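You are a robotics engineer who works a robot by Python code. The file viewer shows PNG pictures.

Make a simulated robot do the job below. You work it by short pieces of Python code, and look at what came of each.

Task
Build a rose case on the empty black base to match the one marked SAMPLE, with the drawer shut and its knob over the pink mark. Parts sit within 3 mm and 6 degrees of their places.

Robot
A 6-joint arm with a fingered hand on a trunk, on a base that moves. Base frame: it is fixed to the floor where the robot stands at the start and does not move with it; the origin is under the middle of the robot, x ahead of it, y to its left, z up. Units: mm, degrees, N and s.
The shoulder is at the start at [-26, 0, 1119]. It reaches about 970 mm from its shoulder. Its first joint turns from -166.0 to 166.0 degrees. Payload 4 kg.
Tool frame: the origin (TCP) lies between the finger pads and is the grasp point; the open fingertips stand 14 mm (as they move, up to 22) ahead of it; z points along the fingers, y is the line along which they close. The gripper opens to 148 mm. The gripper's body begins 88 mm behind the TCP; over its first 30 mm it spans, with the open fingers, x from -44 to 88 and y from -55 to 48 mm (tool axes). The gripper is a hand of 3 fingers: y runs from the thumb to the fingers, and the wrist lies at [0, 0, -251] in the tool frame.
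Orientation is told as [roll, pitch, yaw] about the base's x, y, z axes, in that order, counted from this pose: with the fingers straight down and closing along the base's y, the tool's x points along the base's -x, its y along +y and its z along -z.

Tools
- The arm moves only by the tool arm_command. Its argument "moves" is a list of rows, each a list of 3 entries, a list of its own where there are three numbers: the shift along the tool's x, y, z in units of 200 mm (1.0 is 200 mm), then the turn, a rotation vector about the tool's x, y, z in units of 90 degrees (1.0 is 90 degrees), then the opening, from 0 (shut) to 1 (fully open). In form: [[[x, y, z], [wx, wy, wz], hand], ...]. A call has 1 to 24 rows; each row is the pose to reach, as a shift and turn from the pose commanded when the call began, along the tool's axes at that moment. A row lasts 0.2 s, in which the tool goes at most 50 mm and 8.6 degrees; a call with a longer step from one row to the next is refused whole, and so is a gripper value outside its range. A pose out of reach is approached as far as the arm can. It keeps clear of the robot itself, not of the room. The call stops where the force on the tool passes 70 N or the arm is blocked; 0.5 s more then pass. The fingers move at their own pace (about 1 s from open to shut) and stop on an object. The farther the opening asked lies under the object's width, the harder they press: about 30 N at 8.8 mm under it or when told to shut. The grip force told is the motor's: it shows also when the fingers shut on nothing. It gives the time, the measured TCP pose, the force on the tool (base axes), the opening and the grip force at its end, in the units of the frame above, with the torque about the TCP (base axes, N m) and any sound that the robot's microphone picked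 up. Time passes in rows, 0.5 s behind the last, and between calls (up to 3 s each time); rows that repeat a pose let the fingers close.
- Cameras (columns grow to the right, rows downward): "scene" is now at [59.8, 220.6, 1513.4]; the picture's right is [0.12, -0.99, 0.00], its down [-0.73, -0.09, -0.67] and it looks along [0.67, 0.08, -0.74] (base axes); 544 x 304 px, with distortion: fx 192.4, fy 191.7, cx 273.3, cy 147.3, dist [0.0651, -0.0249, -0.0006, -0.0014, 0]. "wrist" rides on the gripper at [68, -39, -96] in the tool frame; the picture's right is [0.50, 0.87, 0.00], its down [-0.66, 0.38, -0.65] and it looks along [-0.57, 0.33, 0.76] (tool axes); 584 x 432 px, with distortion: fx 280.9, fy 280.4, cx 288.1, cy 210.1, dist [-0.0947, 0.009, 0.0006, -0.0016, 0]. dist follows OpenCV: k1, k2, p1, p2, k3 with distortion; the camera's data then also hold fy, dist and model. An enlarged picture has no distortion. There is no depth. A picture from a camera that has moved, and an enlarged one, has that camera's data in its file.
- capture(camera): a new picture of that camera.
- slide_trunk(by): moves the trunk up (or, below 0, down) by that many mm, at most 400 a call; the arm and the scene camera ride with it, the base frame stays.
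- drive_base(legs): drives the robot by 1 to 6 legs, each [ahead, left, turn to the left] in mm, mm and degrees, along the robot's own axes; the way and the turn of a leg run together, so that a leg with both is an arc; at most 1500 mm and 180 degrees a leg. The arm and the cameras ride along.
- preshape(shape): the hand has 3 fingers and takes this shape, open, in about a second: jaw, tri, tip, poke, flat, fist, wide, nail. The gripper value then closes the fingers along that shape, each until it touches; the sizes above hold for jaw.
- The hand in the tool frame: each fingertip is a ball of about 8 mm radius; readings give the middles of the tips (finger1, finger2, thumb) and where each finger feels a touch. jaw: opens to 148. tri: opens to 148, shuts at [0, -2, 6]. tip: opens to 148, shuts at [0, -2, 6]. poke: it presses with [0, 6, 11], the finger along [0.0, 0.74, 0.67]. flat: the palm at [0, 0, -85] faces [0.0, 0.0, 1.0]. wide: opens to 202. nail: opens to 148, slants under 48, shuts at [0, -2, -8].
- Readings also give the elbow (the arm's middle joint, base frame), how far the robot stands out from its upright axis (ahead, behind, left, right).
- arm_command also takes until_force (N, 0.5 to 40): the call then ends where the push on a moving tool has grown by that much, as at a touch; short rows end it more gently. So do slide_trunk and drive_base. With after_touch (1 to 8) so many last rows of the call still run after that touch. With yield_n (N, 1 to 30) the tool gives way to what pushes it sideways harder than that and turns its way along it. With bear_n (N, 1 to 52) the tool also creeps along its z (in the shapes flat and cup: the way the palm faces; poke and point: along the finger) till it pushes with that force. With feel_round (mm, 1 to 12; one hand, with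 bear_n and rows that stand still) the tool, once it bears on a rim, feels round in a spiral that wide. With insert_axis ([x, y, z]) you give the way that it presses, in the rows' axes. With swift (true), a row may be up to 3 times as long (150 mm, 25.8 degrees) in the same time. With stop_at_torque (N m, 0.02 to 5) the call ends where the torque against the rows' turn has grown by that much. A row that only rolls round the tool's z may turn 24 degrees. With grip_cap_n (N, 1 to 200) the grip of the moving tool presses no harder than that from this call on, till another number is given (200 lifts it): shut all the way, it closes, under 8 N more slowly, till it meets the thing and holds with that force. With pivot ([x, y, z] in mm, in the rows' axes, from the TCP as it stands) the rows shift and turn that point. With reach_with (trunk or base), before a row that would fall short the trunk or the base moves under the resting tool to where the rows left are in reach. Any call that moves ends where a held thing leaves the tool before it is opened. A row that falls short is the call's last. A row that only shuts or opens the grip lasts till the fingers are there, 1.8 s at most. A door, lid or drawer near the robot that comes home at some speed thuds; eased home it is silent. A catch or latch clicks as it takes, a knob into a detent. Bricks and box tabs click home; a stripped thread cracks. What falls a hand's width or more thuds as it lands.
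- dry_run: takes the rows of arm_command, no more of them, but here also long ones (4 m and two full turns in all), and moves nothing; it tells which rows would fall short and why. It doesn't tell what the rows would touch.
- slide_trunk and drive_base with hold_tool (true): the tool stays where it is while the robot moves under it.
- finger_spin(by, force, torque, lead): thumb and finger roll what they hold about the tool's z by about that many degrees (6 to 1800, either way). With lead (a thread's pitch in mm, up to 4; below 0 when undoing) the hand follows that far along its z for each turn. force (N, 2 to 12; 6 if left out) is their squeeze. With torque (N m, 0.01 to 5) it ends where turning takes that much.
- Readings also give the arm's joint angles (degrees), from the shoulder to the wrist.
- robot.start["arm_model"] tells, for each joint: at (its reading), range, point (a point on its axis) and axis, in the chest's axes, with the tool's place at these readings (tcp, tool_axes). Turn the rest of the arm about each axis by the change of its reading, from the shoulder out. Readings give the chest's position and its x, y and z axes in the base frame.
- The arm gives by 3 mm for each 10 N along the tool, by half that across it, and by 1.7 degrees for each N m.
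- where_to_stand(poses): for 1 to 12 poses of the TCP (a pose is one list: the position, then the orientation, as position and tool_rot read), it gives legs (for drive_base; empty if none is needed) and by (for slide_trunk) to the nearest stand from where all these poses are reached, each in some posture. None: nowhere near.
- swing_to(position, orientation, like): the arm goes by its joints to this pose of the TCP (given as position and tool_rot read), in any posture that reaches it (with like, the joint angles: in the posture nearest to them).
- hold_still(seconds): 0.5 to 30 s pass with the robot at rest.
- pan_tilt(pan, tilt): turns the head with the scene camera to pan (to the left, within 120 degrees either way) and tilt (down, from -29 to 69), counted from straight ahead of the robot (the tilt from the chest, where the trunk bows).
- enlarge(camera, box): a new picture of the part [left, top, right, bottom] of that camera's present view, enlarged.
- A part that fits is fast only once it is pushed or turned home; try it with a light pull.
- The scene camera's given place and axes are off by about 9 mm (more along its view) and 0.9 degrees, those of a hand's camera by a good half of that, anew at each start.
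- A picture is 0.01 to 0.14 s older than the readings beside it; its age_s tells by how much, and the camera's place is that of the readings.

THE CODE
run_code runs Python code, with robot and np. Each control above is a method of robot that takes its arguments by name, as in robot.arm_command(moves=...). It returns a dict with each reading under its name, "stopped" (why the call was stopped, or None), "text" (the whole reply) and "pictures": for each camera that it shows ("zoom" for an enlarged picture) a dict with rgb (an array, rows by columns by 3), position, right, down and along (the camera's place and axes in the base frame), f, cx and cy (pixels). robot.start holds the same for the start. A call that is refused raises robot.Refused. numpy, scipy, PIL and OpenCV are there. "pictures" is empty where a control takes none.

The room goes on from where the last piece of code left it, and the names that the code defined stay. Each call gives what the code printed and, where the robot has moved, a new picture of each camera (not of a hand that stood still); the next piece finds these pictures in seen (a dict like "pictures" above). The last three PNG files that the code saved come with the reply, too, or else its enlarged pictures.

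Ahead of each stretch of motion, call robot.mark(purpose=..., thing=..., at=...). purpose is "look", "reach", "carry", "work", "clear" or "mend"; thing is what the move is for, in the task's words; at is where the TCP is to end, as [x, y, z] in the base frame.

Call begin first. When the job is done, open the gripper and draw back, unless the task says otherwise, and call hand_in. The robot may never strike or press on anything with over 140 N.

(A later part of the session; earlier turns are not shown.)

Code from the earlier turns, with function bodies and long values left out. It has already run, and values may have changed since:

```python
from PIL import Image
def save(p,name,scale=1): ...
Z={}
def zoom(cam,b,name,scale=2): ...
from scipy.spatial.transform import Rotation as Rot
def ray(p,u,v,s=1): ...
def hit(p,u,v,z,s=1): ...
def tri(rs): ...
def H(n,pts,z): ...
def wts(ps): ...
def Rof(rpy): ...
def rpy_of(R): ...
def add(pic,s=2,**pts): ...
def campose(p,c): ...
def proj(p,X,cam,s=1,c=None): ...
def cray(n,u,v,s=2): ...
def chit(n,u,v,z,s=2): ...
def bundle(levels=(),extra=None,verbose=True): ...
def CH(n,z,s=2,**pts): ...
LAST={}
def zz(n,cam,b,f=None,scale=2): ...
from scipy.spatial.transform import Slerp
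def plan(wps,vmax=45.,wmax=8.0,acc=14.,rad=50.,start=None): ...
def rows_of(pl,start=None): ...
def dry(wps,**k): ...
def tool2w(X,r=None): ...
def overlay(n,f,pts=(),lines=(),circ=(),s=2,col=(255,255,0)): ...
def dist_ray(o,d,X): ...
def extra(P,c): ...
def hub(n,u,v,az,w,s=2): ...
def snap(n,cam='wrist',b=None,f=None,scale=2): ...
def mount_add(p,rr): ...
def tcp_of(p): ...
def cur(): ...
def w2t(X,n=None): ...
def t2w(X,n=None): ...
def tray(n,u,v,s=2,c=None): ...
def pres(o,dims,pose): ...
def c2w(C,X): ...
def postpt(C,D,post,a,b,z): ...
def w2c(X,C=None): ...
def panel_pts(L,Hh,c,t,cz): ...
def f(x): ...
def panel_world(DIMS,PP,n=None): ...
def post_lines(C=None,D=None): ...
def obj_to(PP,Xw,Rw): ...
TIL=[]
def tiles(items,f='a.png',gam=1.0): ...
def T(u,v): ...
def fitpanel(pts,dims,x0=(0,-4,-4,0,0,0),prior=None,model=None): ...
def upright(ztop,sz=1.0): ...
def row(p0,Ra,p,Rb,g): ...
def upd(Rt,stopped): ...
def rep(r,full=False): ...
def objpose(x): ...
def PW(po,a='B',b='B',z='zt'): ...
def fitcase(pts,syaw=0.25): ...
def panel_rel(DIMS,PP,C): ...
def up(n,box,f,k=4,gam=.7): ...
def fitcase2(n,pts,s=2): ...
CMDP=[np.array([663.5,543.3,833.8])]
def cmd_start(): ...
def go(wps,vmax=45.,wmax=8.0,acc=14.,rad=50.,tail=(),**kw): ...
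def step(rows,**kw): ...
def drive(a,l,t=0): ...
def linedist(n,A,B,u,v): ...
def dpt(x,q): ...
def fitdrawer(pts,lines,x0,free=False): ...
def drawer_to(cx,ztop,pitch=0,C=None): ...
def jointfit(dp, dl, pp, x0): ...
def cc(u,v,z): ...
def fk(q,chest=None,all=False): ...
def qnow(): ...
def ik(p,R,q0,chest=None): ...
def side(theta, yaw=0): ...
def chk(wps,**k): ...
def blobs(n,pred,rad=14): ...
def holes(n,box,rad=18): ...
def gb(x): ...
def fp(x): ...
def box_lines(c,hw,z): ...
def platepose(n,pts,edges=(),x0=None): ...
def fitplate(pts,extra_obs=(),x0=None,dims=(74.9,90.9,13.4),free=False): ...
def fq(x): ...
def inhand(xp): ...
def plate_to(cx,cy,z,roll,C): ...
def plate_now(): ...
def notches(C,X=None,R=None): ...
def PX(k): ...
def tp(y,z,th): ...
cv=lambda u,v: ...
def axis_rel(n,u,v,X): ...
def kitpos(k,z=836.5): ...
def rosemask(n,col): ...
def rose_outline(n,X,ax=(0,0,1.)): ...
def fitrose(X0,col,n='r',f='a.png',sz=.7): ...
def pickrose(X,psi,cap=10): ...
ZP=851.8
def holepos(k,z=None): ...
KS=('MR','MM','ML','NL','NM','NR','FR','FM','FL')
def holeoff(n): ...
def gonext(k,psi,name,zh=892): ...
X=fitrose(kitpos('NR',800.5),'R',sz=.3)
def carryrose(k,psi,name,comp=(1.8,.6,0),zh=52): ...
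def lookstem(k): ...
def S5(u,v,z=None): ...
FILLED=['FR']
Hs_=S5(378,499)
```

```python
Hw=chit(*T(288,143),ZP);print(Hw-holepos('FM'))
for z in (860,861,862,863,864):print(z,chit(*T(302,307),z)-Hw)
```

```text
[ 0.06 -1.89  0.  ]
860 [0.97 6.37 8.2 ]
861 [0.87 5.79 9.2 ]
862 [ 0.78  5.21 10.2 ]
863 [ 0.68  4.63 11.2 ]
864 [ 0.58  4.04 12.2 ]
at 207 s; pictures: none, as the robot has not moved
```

```python
def insert(d,depth=27,pre=7):
    d=np.array([d[0],d[1],0.]);rows=[(d*.7+[0,0,-pre*.45],None),(d+[0,0,-pre],None)]
    z=pre
    while z<depth: z+=4.5;rows.append((d+[0,0,-z],None))
    return step(rows,until_force=3.5)
insert((-0.25,-2.45));lookstem('FM')
```

```text
t 208.7 tcp [ 912.71 -220.42  891.65] [0.15, 0.13, 44.85] | read [912.4, -219.9, 891.4] F [0.8, -0.8, 1.9] T [-0.04, 0.0, -0.01] w 32.7 ff 9.6 stop stopped in row 5: the force on the tool changed by as much as was asked; the commanded pose now lies on the row's line, as far along as the tool got 
  q [1.5, 54.1, 0.0, 54.4, 0.2, 63.8, -136.6] tips [[20.2, 11.6, 5.2], [-19.7, 11.0, 4.8], [-0.1, -23.3, 4.6]] {'touch': [[15.1, 9.1, 5.0], [-14.6, 9.1, 5.3], [0.0, -17.2, 5.5]]}
NM [ 0.2  -1.77  0.  ]; FL [-1.98  4.04  0.  ]; 
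TCP - hole (by wrist camera) [ 2.2  -4.46 39.85]
at 209 s; pictures: scene, wrist, b.png
```

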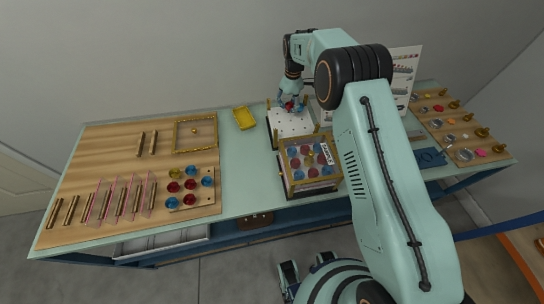

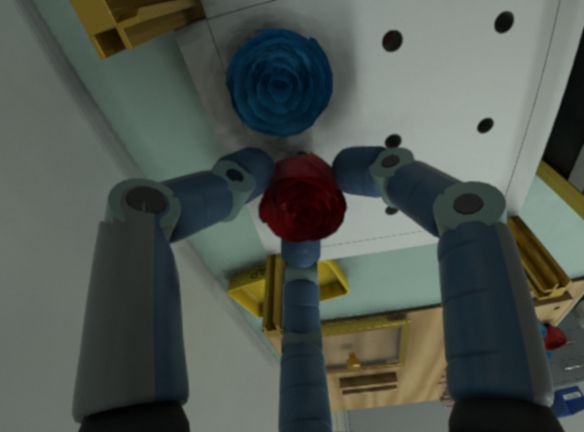

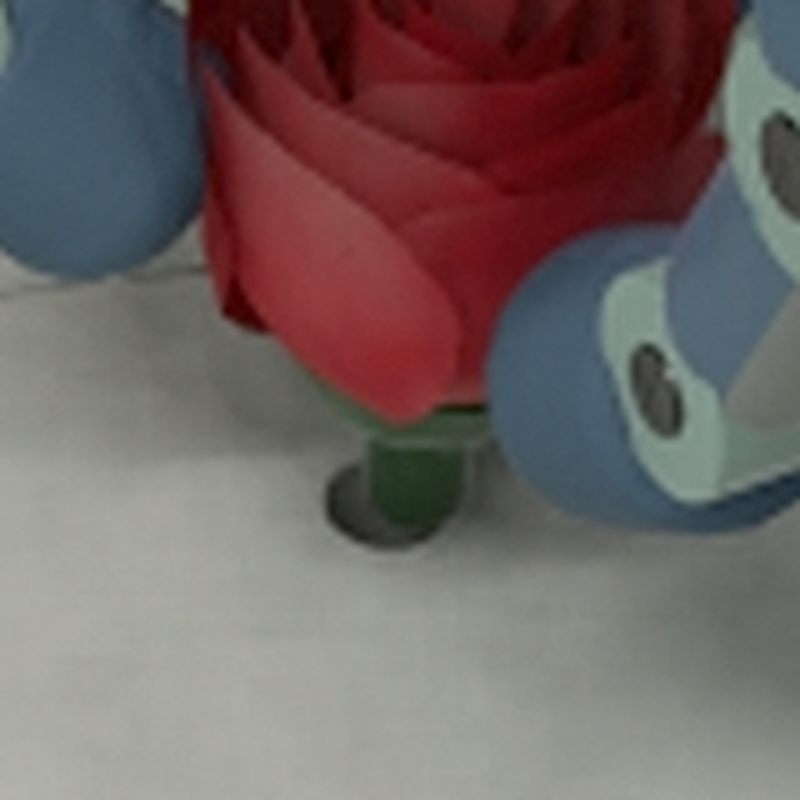

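```python
d=S5(389,504)-S5(416,497);print(d)
r=step([(d*.4,None),(d*.8,None)]+[(d,None)]*11,bear_n=3)
lookstem('FM')
```

```text
[-0.29  2.09  0.  ]
t 211.6 tcp [ 912.28 -217.81  877.07] [0.08, 0.16, 44.91] | read [914.4, -217.9, 877.8] F [0.4, -0.4, 0.6] T [-0.02, -0.02, 0.02] w 32.7 ff 9.3 stop None 
  q [1.2, 55.1, 0.0, 54.6, 0.1, 62.5, -136.3] tips [[20.2, 11.6, 5.2], [-19.7, 11.0, 4.8], [-0.1, -23.3, 4.6]] {'mean force': [0.07, -0.22, -0.13], 'touch': [[14.4, 8.6, 3.9], [-14.2, 8.7, 5.0], [-0.4, -16.9, 4.6]]}
ML [ 0.04 -3.11  0.  ]; NM [ 0.43 -2.5   0.  ]; 
TCP - hole (by wrist camera) [ 0.64  2.08 25.27]
at 212 s; pictures: scene, wrist, b.png
```

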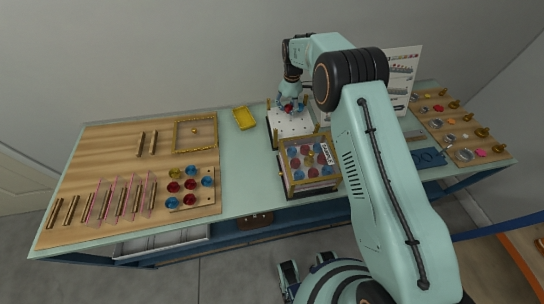

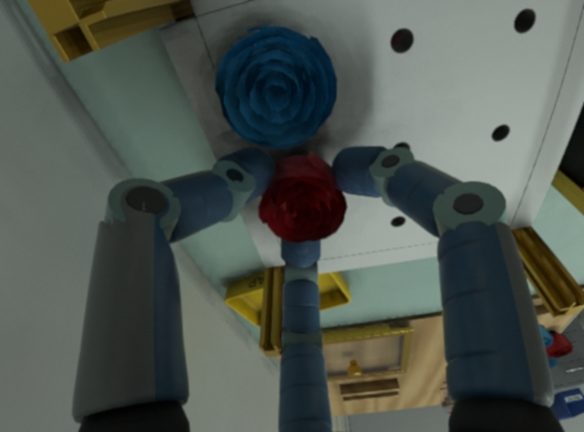

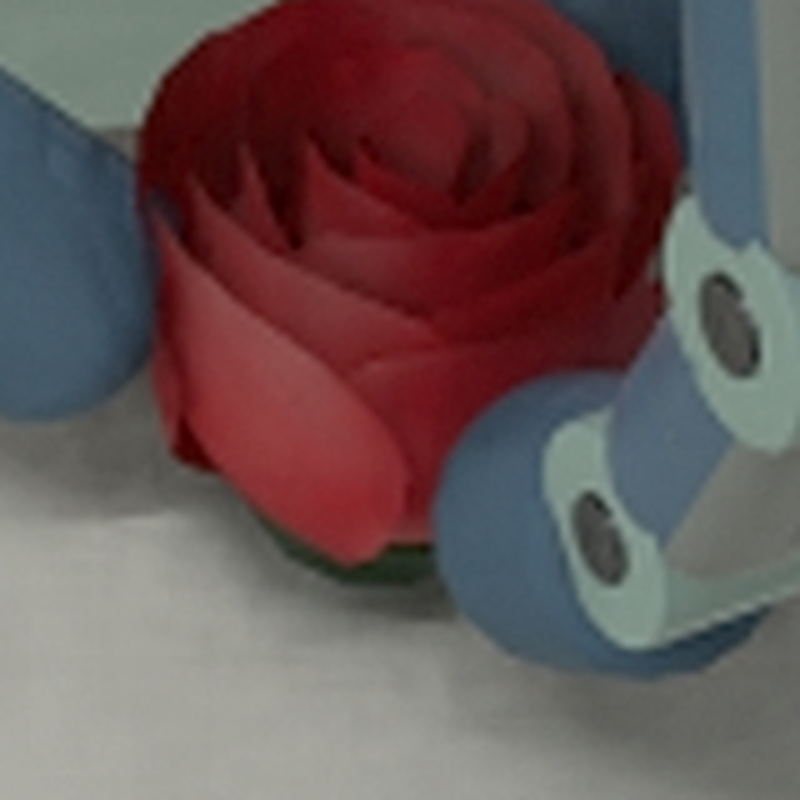

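```python
def sceneholes():
    tiles([('t3','scene',holepos('MM'),34)],'c.png',1)
    pred=[proj(Z['t3'],holepos(q),'scene')[0] for q in KS];b=blobs('t3',pred,20)
    for q,uv in zip(KS,b):
        if uv is not None and q not in FILLED: print(q,chit('t3',uv[0],uv[1],ZP)-holepos(q),end='; ')
    print()
FILLED.append('FM');sceneholes()
gonext('MR',20,'blue rose 2')
X=fitrose(kitpos('MR',800.5),'B',sz=.3)
```

```text
MR [-0.22  1.39  0.  ]; MM [-0.31  1.38  0.  ]; ML [-0.29  1.31  0.  ]; NL [-0.34  1.27  0.  ]; NM [-0.3   1.33  0.  ]; NR [-0.25  1.27  0.  ]; FL [-0.34  1.4   0.  ]; 
t 213.3 tcp [ 912.9  -218.29  890.19] [0.11, 0.07, 44.88] | read [911.1, -218.4, 890.9] F [0.3, 0.4, -0.5] T [-0.01, 0.01, -0.02] w 47.0 ff 0.1 stop None 
  q [1.3, 54.1, 0.0, 54.6, 0.2, 63.6, -136.4] tips [[27.1, 15.2, 5.7], [-27.6, 16.2, 6.4], [0.2, -29.5, 5.2]] {}
t 216.6 tcp [656.21 150.33 890.53] [-0.15, -0.11, 19.84] | read [657.4, 149.1, 887.7] F [0.1, 0.1, -0.2] T [-0.05, -0.03, -0.03] w 48.1 ff 0.0 stop None 
  q [-40.6, 36.8, 0.0, 94.3, -7.8, 43.1, -64.0] tips [[27.1, 15.2, 5.7], [-27.6, 16.2, 6.4], [-0.2, -31.0, 5.1]] {}
  err [-2.1   1.73 -1.47]
rose [657.89 149.02 800.5 ] off [-0.43  0.42  0.  ] n 241 rms 3.0
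at 217 s; pictures: scene, wrist, c.png, a.png
```

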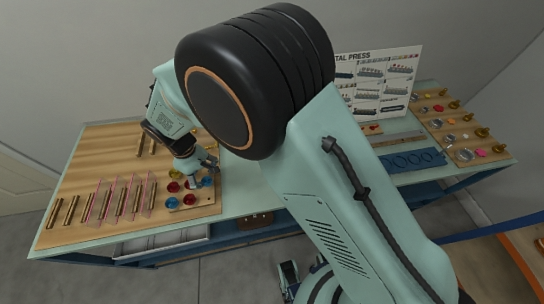

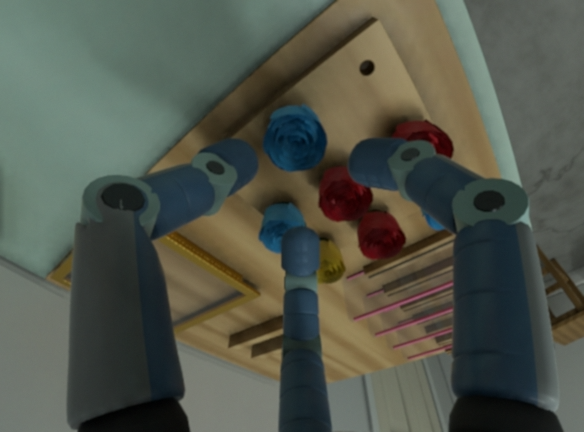

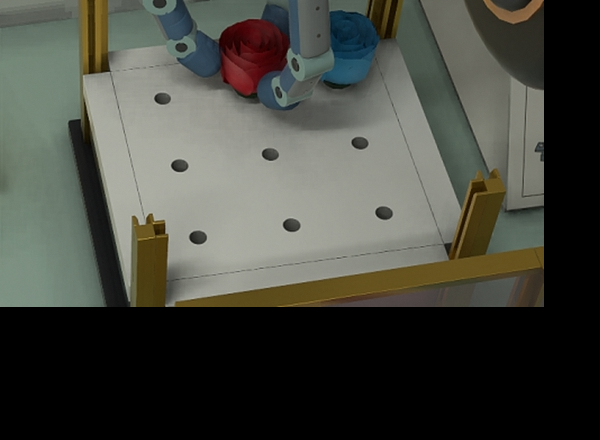

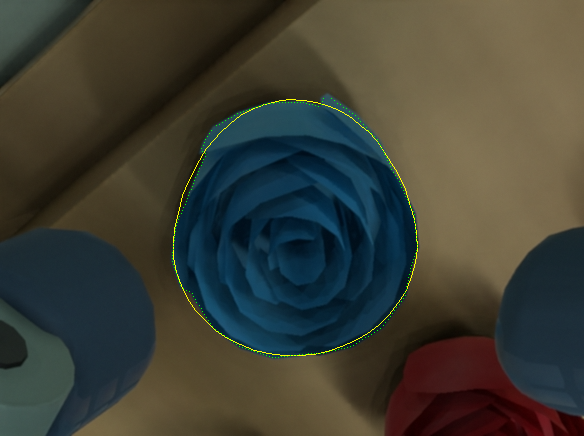

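```python
pickrose(X,20)
print(cur()[0]-X, LAST['grip_width'])
assert 26<LAST['grip_width']<36 and len(LAST['touch'])==3
carryrose('FL',60,'blue rose 2',comp=(.8,0,0),zh=50);lookstem('FL')
def wtile():
    keep=list(TIL);tiles([('t2','wrist',(300,148),30)],'a.png',0.7);TIL[:]=keep
def W2(u,v,z=None): return chit('t2',2*u+.5,2*v+.5,ZP if z is None else z)
wtile()
```

```text
t 219.2 tcp [659.4  149.13 830.45] [-0.08, -0.09, 19.97] | read [658.6, 150.9, 829.5] F [0.1, 0.4, 0.9] T [-0.02, 0.0, -0.01] w 34.6 ff 8.0 stop None 
  q [-40.0, 43.4, 0.0, 93.6, -8.6, 37.2, -63.5] tips [[20.1, 10.9, 4.9], [-20.3, 10.2, 5.3], [-0.3, -25.4, 4.4]] {'touch': [[14.7, 7.9, 5.3], [-14.8, 8.7, 4.7], [-1.5, -18.9, 4.8]]}
  err [ 1.52  0.11 -1.55]
[ 1.52  0.11 29.95] 34.6
t 222.5 tcp [ 914.57 -167.55  899.37] [-0.13, -0.14, 60.0] | read [915.4, -166.3, 899.7] F [-0.3, 1.4, -0.7] T [0.0, 0.0, 0.0] w 33.2 ff 7.2 stop None 
  q [-3.1, 53.6, 0.0, 53.9, -0.4, 64.4, -146.9] tips [[19.2, 12.1, 6.9], [-20.3, 10.2, 5.3], [0.1, -24.5, 5.4]] {'touch': [[14.0, 7.9, 6.2], [-14.3, 9.7, 4.4], [0.3, -18.3, 4.5]]}
  err [ 0.45 -0.43 -2.43]
NL [ 1.22 -2.62  0.  ]; 
TCP - hole (by wrist camera) [ 0.04  2.2  47.57]
at 222 s; pictures: scene, wrist, b.png, a.png
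```

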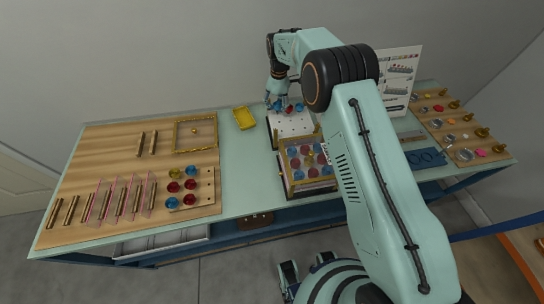

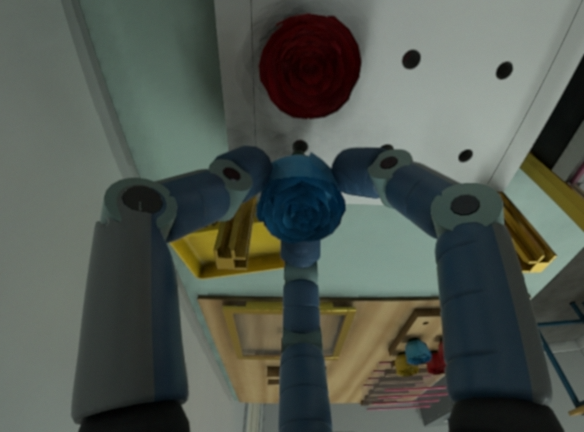

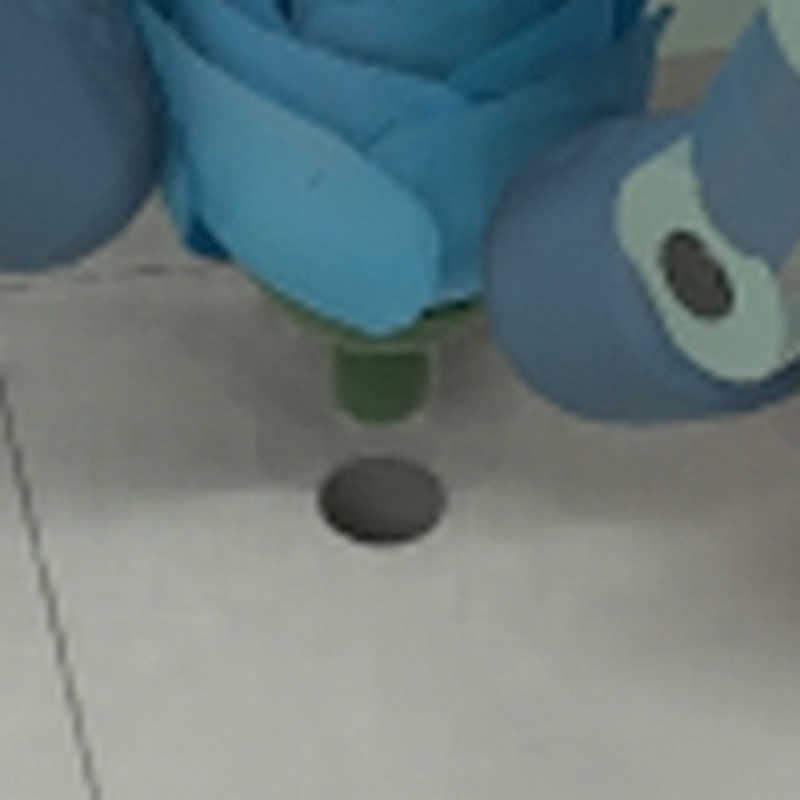

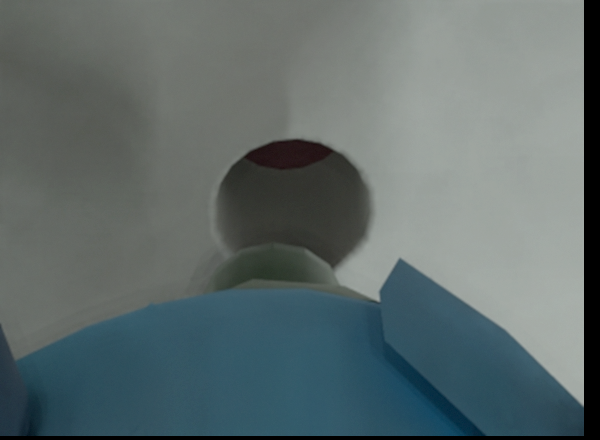

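```python
def stemoff(sh,ss,wh=None,ws=None,zs=None):
    A=[S5(*ss,z)-S5(*sh) for z in (ZP,ZP+10)]
    if wh is None:
        o=A[0]+(A[1]-A[0])*zs/10;print(o);return o
    B=[W2(*ws,z)-W2(*wh) for z in (ZP,ZP+10)]
    a=(A[1]-A[0]-B[1]+B[0])[:2];t=-a@(A[0]-B[0])[:2]/(a@a)
    oa,ob=A[0]+t*(A[1]-A[0]),B[0]+t*(B[1]-B[0]);print('scene',oa,'wrist',ob);return (oa+ob)/2
def resid():
    e=(cur()[0]+np.array(LAST['position']))/2-CMDP[0];print('residual',e);return e
o=stemoff((382,500),(382,387),(294,210),(274,303));e=resid()
```

```text
scene [ 1.23  0.02 10.19] wrist [ 1.41  0.23 10.19]
residual [ 0.87  0.2  -2.26]
at 222 s; pictures: none, as the robot has not moved
```

```python
insert(-o[:2]+.6*e[:2],depth=27,pre=6);lookstem('FL')
```

```text
t 224.5 tcp [ 912.2  -166.67  876.42] [-0.04, -0.21, 60.01] | read [913.7, -165.9, 876.9] F [0.9, 0.9, 1.3] T [0.02, 0.03, -0.02] w 32.6 ff 9.2 stop stopped in row 7: the force on the tool changed by as much as was asked; the commanded pose now lies on the row's line, as far along as the tool got 
  q [-3.0, 55.2, 0.0, 54.5, -0.4, 62.1, -146.9] tips [[19.2, 12.1, 6.9], [-19.3, 11.4, 4.9], [0.1, -24.5, 5.4]] {'touch': [[15.8, 8.0, 5.5], [-14.6, 9.1, 5.2], [0.2, -18.1, 5.2]]}
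NM [-0.15 -1.19  0.  ]; 
TCP - hole (by wrist camera) [-0.97  1.65 24.62]
at 225 s; pictures: scene, wrist, b.png
```

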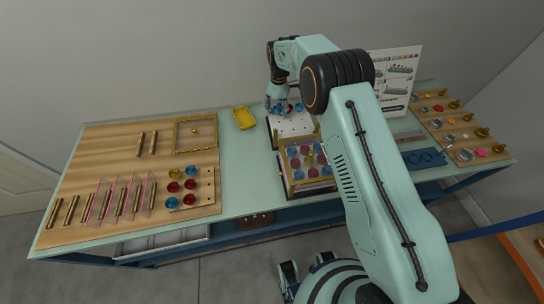

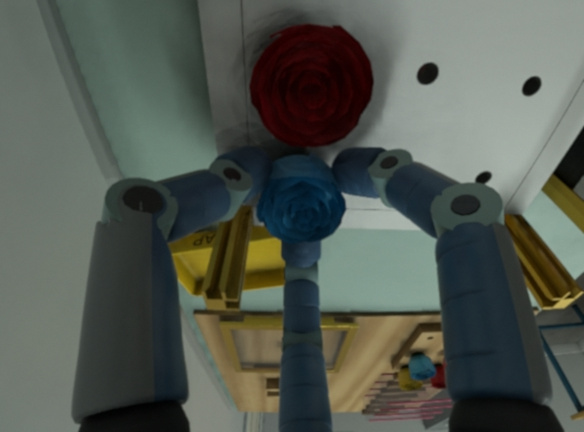

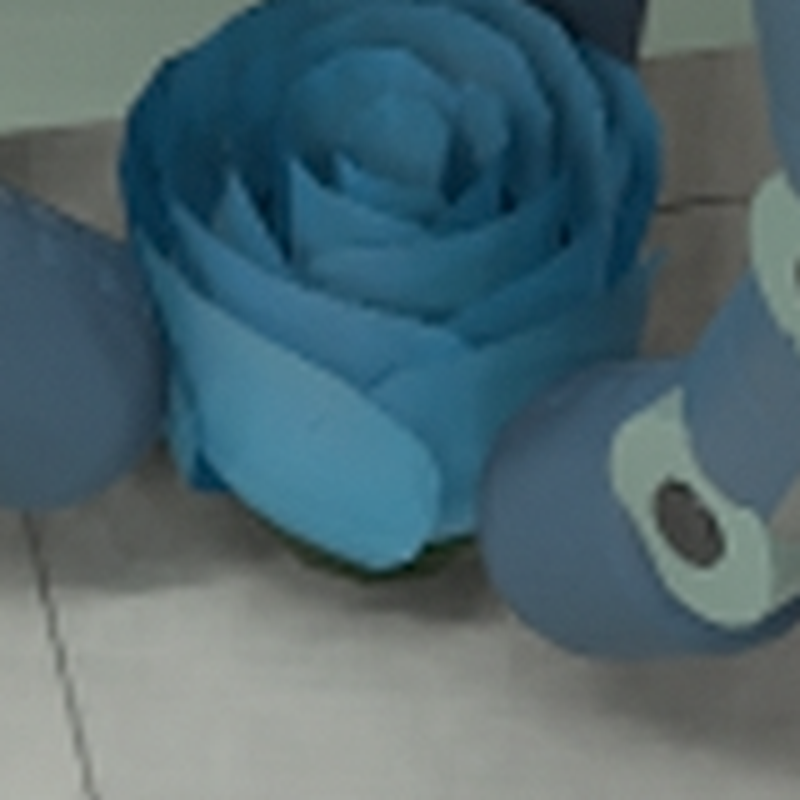

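```python
FILLED.append('FL')
gonext('NM',15,'red rose 2')
X=fitrose(kitpos('NM',800.5),'R',sz=.3)
```

```text
t 226.2 tcp [ 914.62 -167.3   892.32] [-0.05, -0.13, 59.95] | read [913.2, -166.6, 891.0] F [0.3, 0.6, 0.7] T [-0.03, 0.03, 0.02] w 46.2 ff 0.0 stop None 
  q [-3.1, 54.0, 0.0, 54.4, -0.4, 63.5, -146.9] tips [[26.6, 15.7, 6.0], [-26.3, 16.0, 4.8], [0.6, -30.3, 5.6]] {}
t 229.9 tcp [602.26 204.4  894.04] [0.08, 0.19, 14.9] | read [603.2, 205.1, 893.8] F [-0.1, 0.2, 0.2] T [-0.01, -0.01, 0.01] w 47.7 ff 0.2 stop None 
  q [-48.8, 37.3, 0.0, 94.1, -8.4, 43.9, -50.4] tips [[27.2, 15.9, 5.7], [-26.7, 16.4, 5.3], [0.7, -30.5, 6.3]] {}
  err [-0.74 -0.89  2.04]
rose [602.64 203.51 800.46] off [-0.37 -1.78 -0.04] n 239 rms 3.3
at 230 s; pictures: scene, wrist, a.png
```

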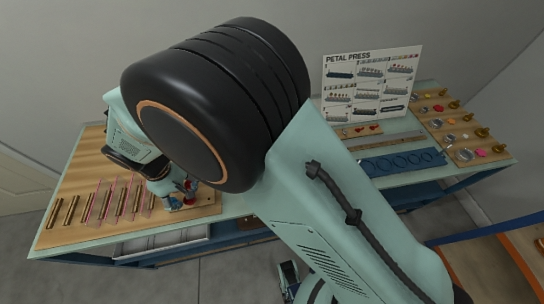

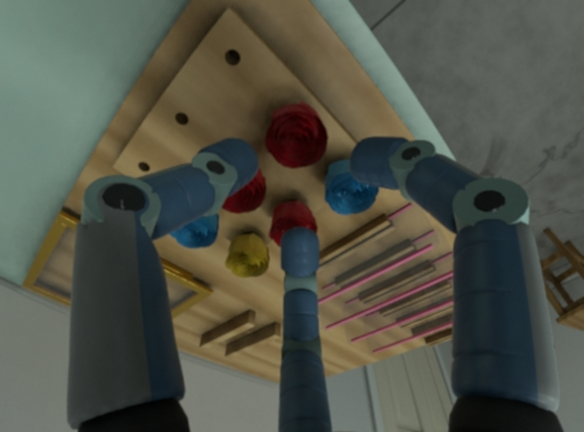

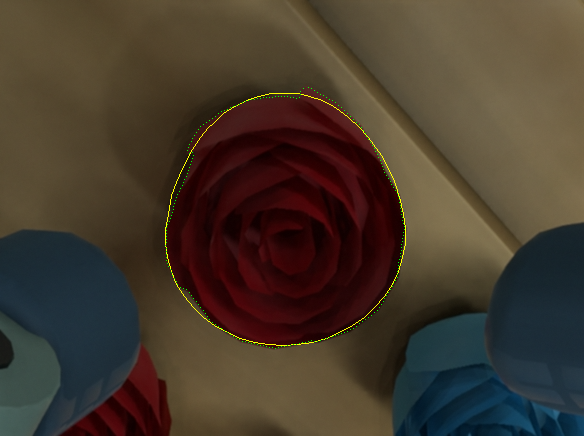

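```python
pickrose(X+[0,0,1],15)
print(cur()[0]-X, LAST['grip_width'])
assert 26<LAST['grip_width']<36 and len(LAST['touch'])==3
carryrose('MR',25,'red rose 2',comp=(.5,0,0),zh=50);lookstem('MR');wtile();e=resid()
```

```text
t 232.4 tcp [601.22 203.76 835.12] [0.09, 0.04, 14.88] | read [600.4, 204.3, 833.6] F [0.1, 0.4, 0.9] T [-0.01, 0.02, -0.02] w 28.3 ff 7.0 stop None 
  q [-48.2, 43.2, 0.0, 94.6, -9.5, 37.3, -49.6] tips [[18.1, 11.1, 6.4], [-21.9, 12.4, 5.5], [0.2, -23.5, 6.1]] {'touch': [[12.7, 8.0, 5.6], [-17.9, 10.7, 5.7], [0.0, -17.3, 5.8]]}
  err [-1.42  0.26  2.16]
[-1.42  0.26 34.66] 28.3
t 236.4 tcp [ 863.2  -263.84  902.81] [-0.13, 0.08, 25.05] | read [863.0, -264.1, 902.5] F [-0.4, -0.1, -0.3] T [0.02, -0.02, 0.0] w 29.8 ff 6.9 stop None 
  q [5.6, 44.6, 0.0, 71.7, 0.7, 55.8, -121.1] tips [[17.4, 11.1, 4.8], [-21.9, 12.4, 5.5], [0.2, -23.5, 6.1]] {'touch': [[14.1, 7.9, 5.8], [-17.8, 10.1, 5.4], [0.9, -18.2, 6.3]]}
  err [3.16 1.3  1.01]
ML [ 0.17 -1.36  0.  ]; NR [ 0.59 -1.02  0.  ]; 
TCP - hole (by wrist camera) [ 3.28  2.5  51.01]
residual [3.06 1.18 0.86]
at 236 s; pictures: scene, wrist, b.png, a.png
```

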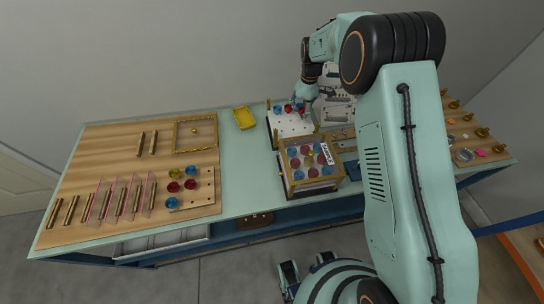

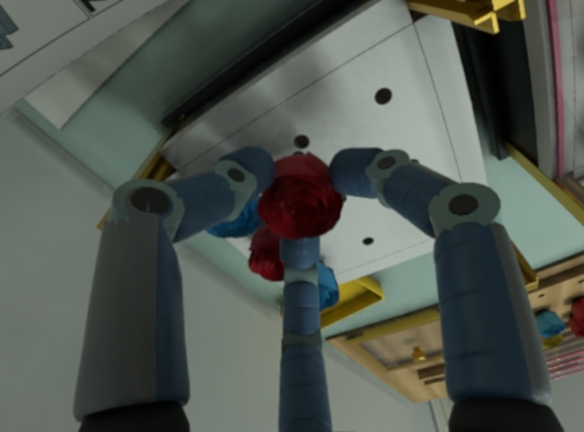

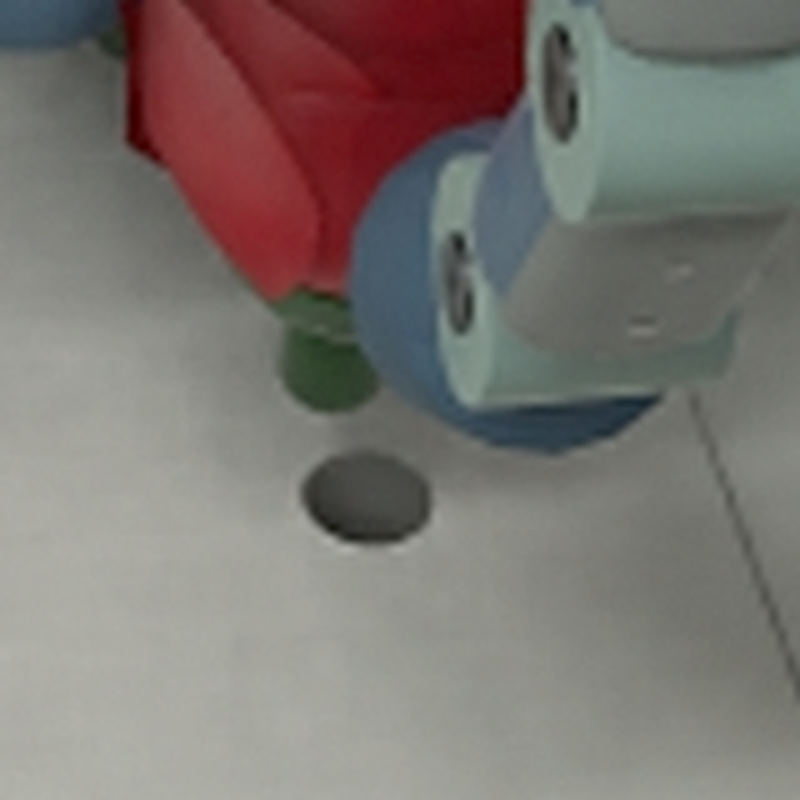

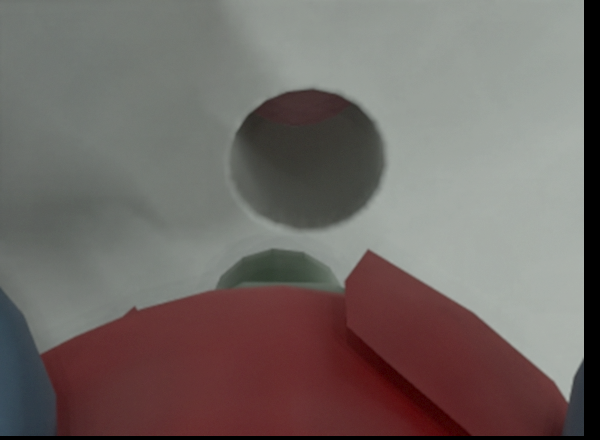

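```python
o=stemoff((367,497),(329,375),(307,158),(280,308));d=-o[:2]+.6*e[:2];print(d)
insert(d,depth=27,pre=6);lookstem('MR')
```

```text
scene [3.91 2.84 8.96] wrist [4.2  3.02 8.96]
[-2.22 -2.23]
t 238.2 tcp [ 858.9  -266.33  882.01] [-0.15, 0.15, 25.06] | read [858.2, -266.9, 881.0] F [-0.2, 0.9, 1.5] T [0.0, -0.02, -0.01] w 29.8 ff 8.4 stop stopped in row 7: the force on the tool changed by as much as was asked; the commanded pose now lies on the row's line, as far along as the tool got 
  q [5.9, 45.9, 0.0, 73.2, 0.7, 53.0, -121.4] tips [[18.0, 10.4, 5.9], [-21.9, 12.4, 5.5], [0.2, -23.5, 6.1]] {'touch': [[12.9, 9.0, 6.7], [-17.1, 10.0, 5.6], [0.3, -16.9, 6.3]]}
ML [ 0.38 -0.19  0.  ]; NR [ 0.45 -0.45  0.  ]; 
TCP - hole (by wrist camera) [-1.04 -0.86 30.21]
at 238 s; pictures: scene, wrist, b.png
```

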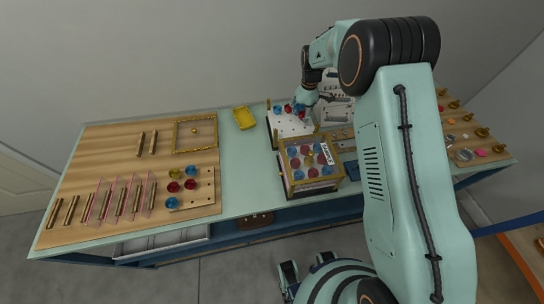

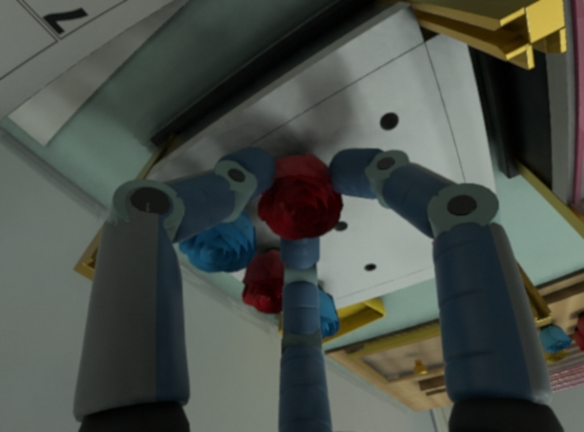

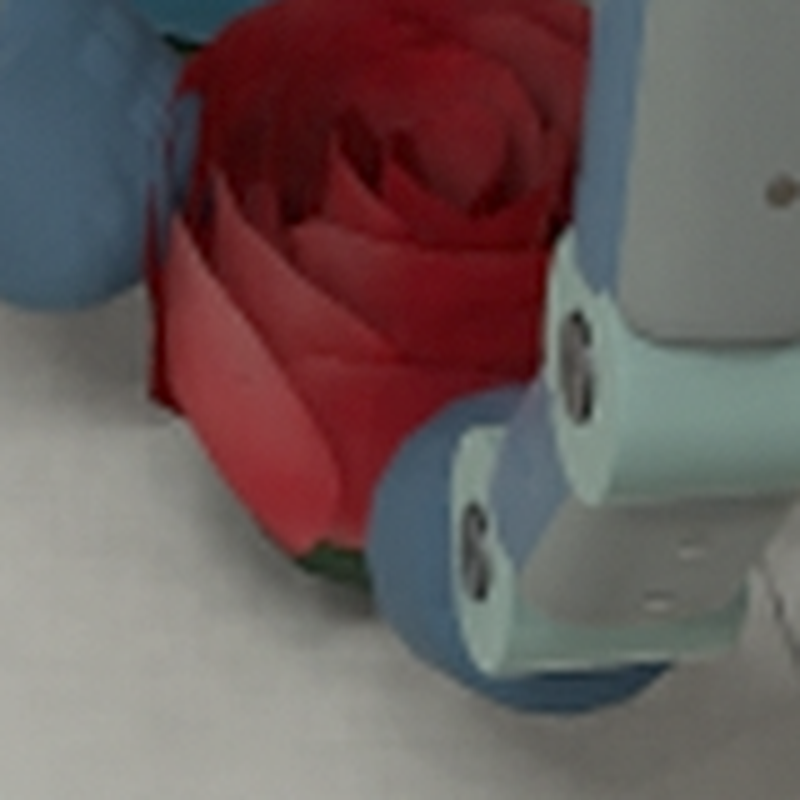

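```python
FILLED.append('MR')
gonext('FL',75,'yellow rose')
X=fitrose(kitpos('FL',800.5),'Y',sz=.3)
```

```text
t 239.9 tcp [ 859.09 -266.78  896.58] [-0.17, 0.09, 25.08] | read [860.3, -267.3, 896.6] F [-0.2, 0.0, -0.6] T [-0.01, -0.03, 0.02] w 44.8 ff 0.1 stop None 
  q [5.9, 44.5, 0.0, 73.1, 0.7, 54.4, -121.4] tips [[26.5, 14.5, 6.3], [-27.0, 15.4, 5.3], [0.0, -31.3, 6.8]] {}
t 243.8 tcp [714.96 258.7  892.05] [-0.21, 0.01, 74.98] | read [715.2, 260.6, 892.4] F [-0.9, 0.0, -0.3] T [-0.01, -0.03, -0.01] w 44.9 ff 0.0 stop None 
  q [-44.7, 53.7, 0.0, 59.6, -6.6, 61.1, -117.5] tips [[26.2, 14.7, 5.5], [-27.0, 15.4, 5.3], [0.0, -31.3, 6.8]] {}
  err [-0.72 -1.22  0.05]
rose [716.25 257.15 800.46] off [ 0.57 -2.76 -0.04] n 247 rms 2.9
at 244 s; pictures: scene, wrist, a.png
```

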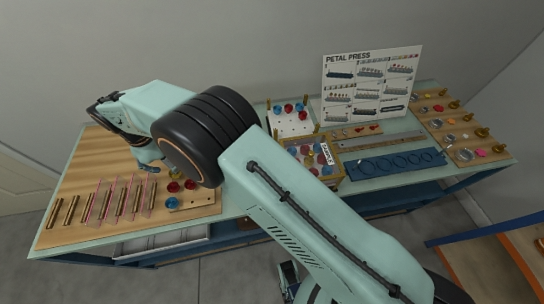

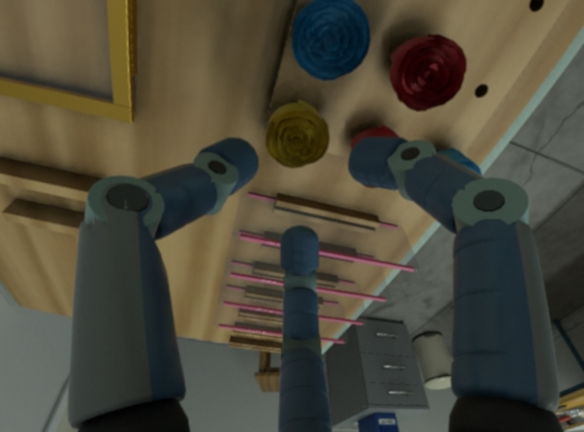

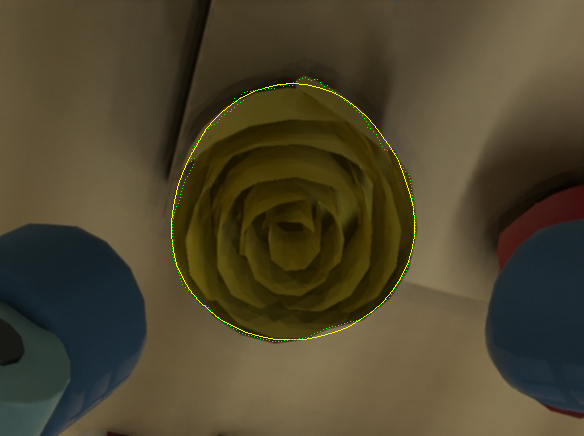

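```python
pickrose(X+[0,.7,1],75)
print(cur()[0]-X, LAST['grip_width'])
assert 26<LAST['grip_width']<36 and len(LAST['touch'])==3
carryrose('MM',45,'yellow rose',comp=(0,-.5,0),zh=50);lookstem('MM');wtile();e=resid()
```

```text
t 246.2 tcp [717.49 258.49 832.72] [-0.19, -0.04, 74.95] | read [718.1, 259.2, 831.5] F [0.9, 0.2, 0.5] T [0.02, -0.02, -0.02] w 31.0 ff 10.2 stop None 
  q [-44.0, 59.1, 0.0, 59.1, -6.9, 56.1, -117.5] tips [[20.8, 12.0, 4.5], [-21.3, 12.8, 6.7], [-0.2, -21.1, 5.8]] {'touch': [[16.2, 9.2, 5.4], [-15.6, 10.4, 5.6], [0.4, -15.8, 6.5]]}
  err [ 1.24  0.64 -0.24]
[ 1.24  1.34 32.26] 31.0
t 249.8 tcp [ 859.29 -216.82  900.78] [0.14, 0.01, 45.07] | read [859.3, -216.8, 899.8] F [-0.9, -0.3, 0.3] T [0.05, 0.02, 0.0] w 30.0 ff 9.6 stop None 
  q [1.4, 43.7, 0.0, 73.8, 0.3, 54.6, -136.8] tips [[20.3, 12.1, 6.2], [-21.3, 12.8, 6.7], [-0.2, -21.1, 5.8]] {'touch': [[16.1, 9.2, 4.9], [-16.1, 9.8, 5.7], [-0.2, -14.3, 6.2]]}
  err [-2.15 -1.14 -1.02]
ML [-1.73 -0.6   0.  ]; NM [ 1.06 -1.56  0.  ]; NR [ 1.08 -1.25  0.  ]; 
TCP - hole (by wrist camera) [-3.21 -0.38 48.98]
residual [-2.15 -1.13 -1.51]
at 250 s; pictures: scene, wrist, b.png, a.png
```

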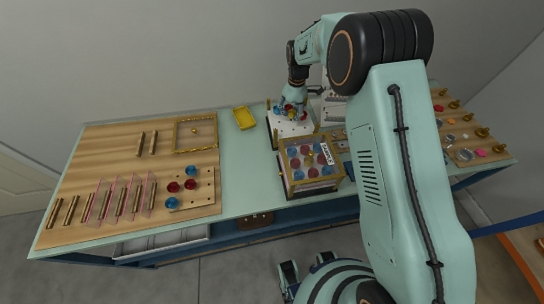

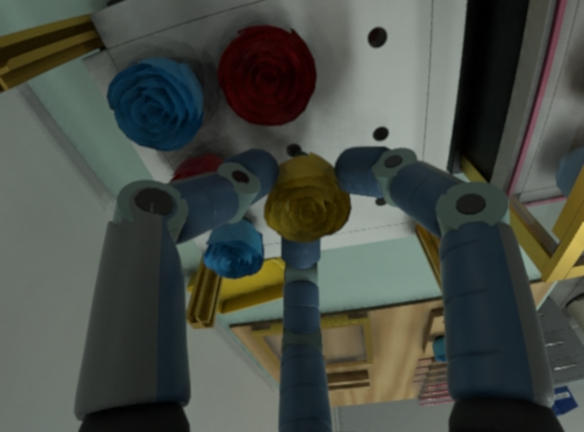

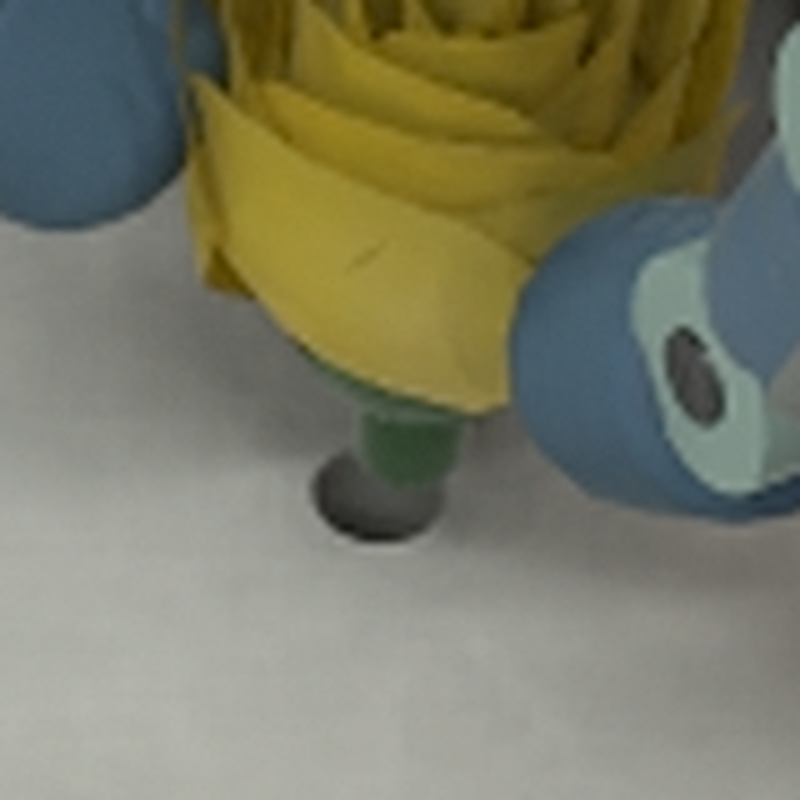

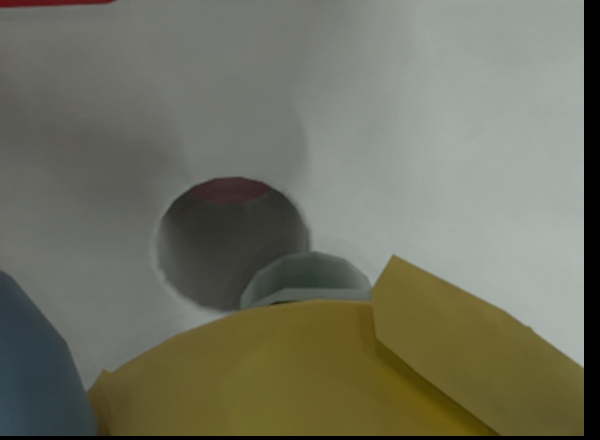

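```python
o=stemoff((378,495),(409,450),(233,244),(308,311));d=-o[:2]+.6*e[:2];print(d)
insert(d,depth=26,pre=4.5);lookstem('MM')
```

```text
scene [-4.49 -0.17  9.48] wrist [-4.22  0.06  9.48]
[ 3.07 -0.62]
t 251.9 tcp [ 865.51 -216.73  879.98] [-0.01, 0.01, 45.26] | read [863.4, -216.4, 878.5] F [0.0, -0.1, 0.8] T [0.03, 0.0, 0.02] w 30.1 ff 10.3 stop stopped in row 7: the force on the tool changed by as much as was asked; the commanded pose now lies on the row's line, as far along as the tool got 
  q [1.3, 46.4, 0.0, 72.4, 0.2, 53.3, -136.7] tips [[20.3, 12.1, 6.2], [-21.3, 12.8, 6.7], [-0.2, -21.1, 5.8]] {'touch': [[16.5, 8.6, 4.5], [-16.0, 8.5, 5.4], [0.4, -15.8, 5.9]]}
NL [ 1.93 -1.28  0.  ]; 
TCP - hole (by wrist camera) [ 2.14 -0.26 28.18]
at 252 s; pictures: scene, wrist, b.png
```

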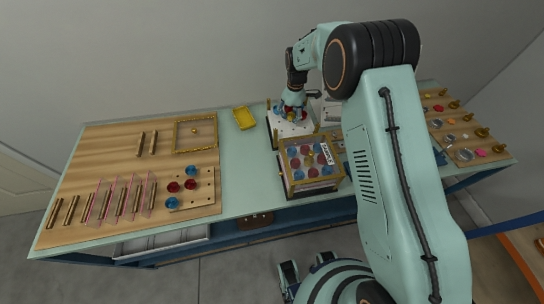

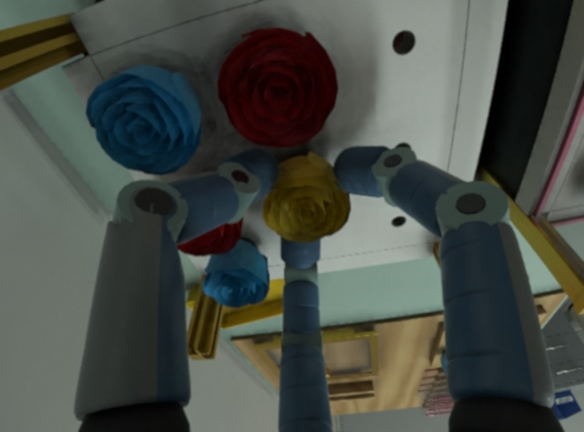

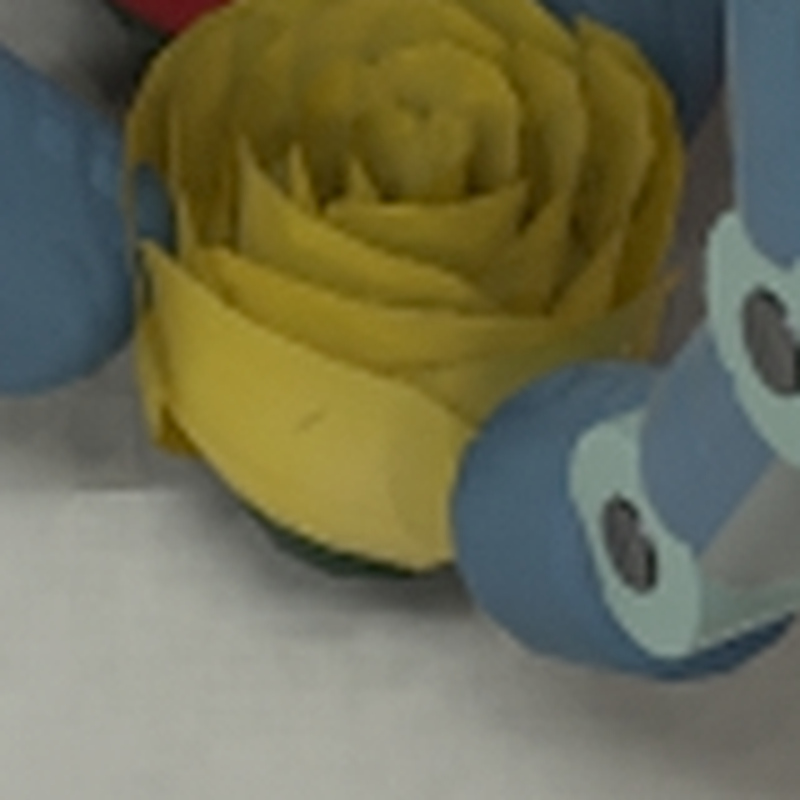

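```python
FILLED.append('MM')
gonext('MM',15,'red rose 3')
X=fitrose(kitpos('MM',800.5),'R',sz=.3)
```

```text
t 253.5 tcp [ 863.32 -215.89  893.64] [0.02, 0.06, 45.18] | read [862.9, -215.9, 892.3] F [-0.7, 0.6, -0.3] T [0.01, 0.0, -0.03] w 45.6 ff 0.2 stop None 
  q [1.2, 44.9, 0.0, 72.8, 0.2, 54.3, -136.7] tips [[26.1, 15.0, 4.9], [-27.1, 15.0, 5.4], [0.3, -31.3, 5.4]] {}
t 257.2 tcp [658.36 203.93 888.61] [0.01, 0.08, 15.01] | read [658.9, 205.0, 889.8] F [0.3, -0.2, -0.2] T [-0.02, -0.03, -0.02] w 46.4 ff 0.1 stop None 
  q [-44.6, 41.9, 0.0, 84.7, -7.5, 48.1, -55.8] tips [[26.9, 15.4, 5.7], [-28.1, 15.6, 5.9], [-0.4, -32.3, 6.1]] {}
  err [-0.64 -0.67 -3.39]
rose [659.51 203.76 800.43] off [ 0.51 -0.84 -0.07] n 244 rms 3.4
at 257 s; pictures: scene, wrist, a.png
```

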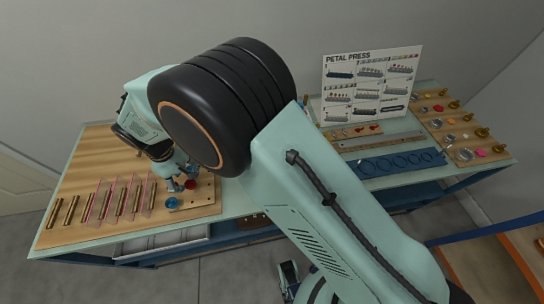

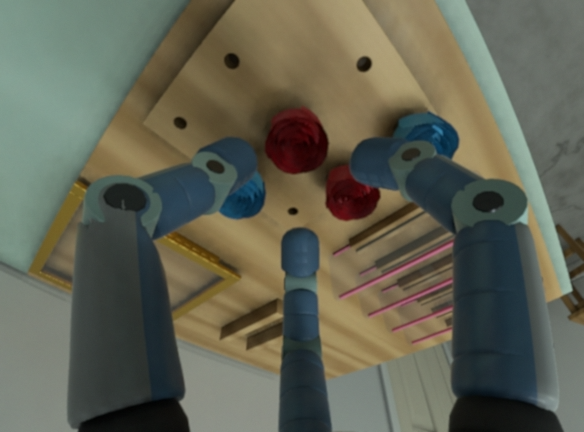

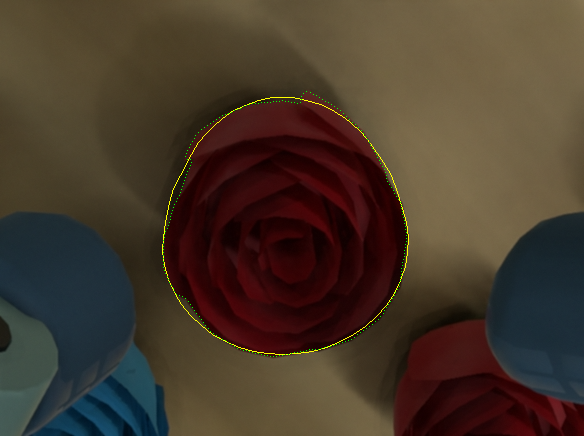

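```python
pickrose(X+[0,0,1.5],15)
print(cur()[0]-X, LAST['grip_width'])
assert 26<LAST['grip_width']<36 and len(LAST['touch'])==3
carryrose('ML',45,'red rose 3',comp=(.7,-.5,0),zh=50);lookstem('ML');wtile();e=resid()
```

```text
t 259.7 tcp [660.22 205.5  833.61] [-0.05, 0.13, 15.0] | read [660.8, 206.2, 833.4] F [0.2, -0.8, -0.3] T [-0.01, -0.01, -0.01] w 31.5 ff 7.0 stop None 
  q [-44.1, 47.6, 0.0, 83.9, -8.0, 43.2, -55.5] tips [[20.9, 11.9, 5.9], [-20.6, 11.9, 5.7], [0.2, -24.0, 6.0]] {'touch': [[14.0, 9.7, 6.3], [-15.2, 8.8, 5.6], [-0.4, -18.1, 5.1]]}
  err [0.7  1.74 0.18]
[ 0.7   1.74 33.18] 31.5
t 263.1 tcp [ 863.31 -166.04  899.88] [0.02, -0.23, 44.62] | read [864.4, -167.3, 899.9] F [-0.5, 1.0, 0.1] T [-0.02, -0.01, -0.04] w 30.1 ff 7.1 stop None 
  q [-3.2, 44.5, 0.0, 72.5, -0.4, 54.9, -131.3] tips [[19.2, 11.4, 5.6], [-20.6, 11.9, 5.7], [-0.1, -22.7, 6.3]] {'touch': [[14.5, 9.7, 5.8], [-16.3, 8.7, 4.7], [0.5, -17.8, 6.5]]}
  err [-0.74 -0.32 -1.92]
NL [ 0.65 -0.45  0.  ]; NM [ 0.72 -0.25  0.  ]; 
TCP - hole (by wrist camera) [-0.73 -0.47 48.08]
residual [-0.2  -0.95 -1.91]
at 263 s; pictures: scene, wrist, b.png, a.png
```

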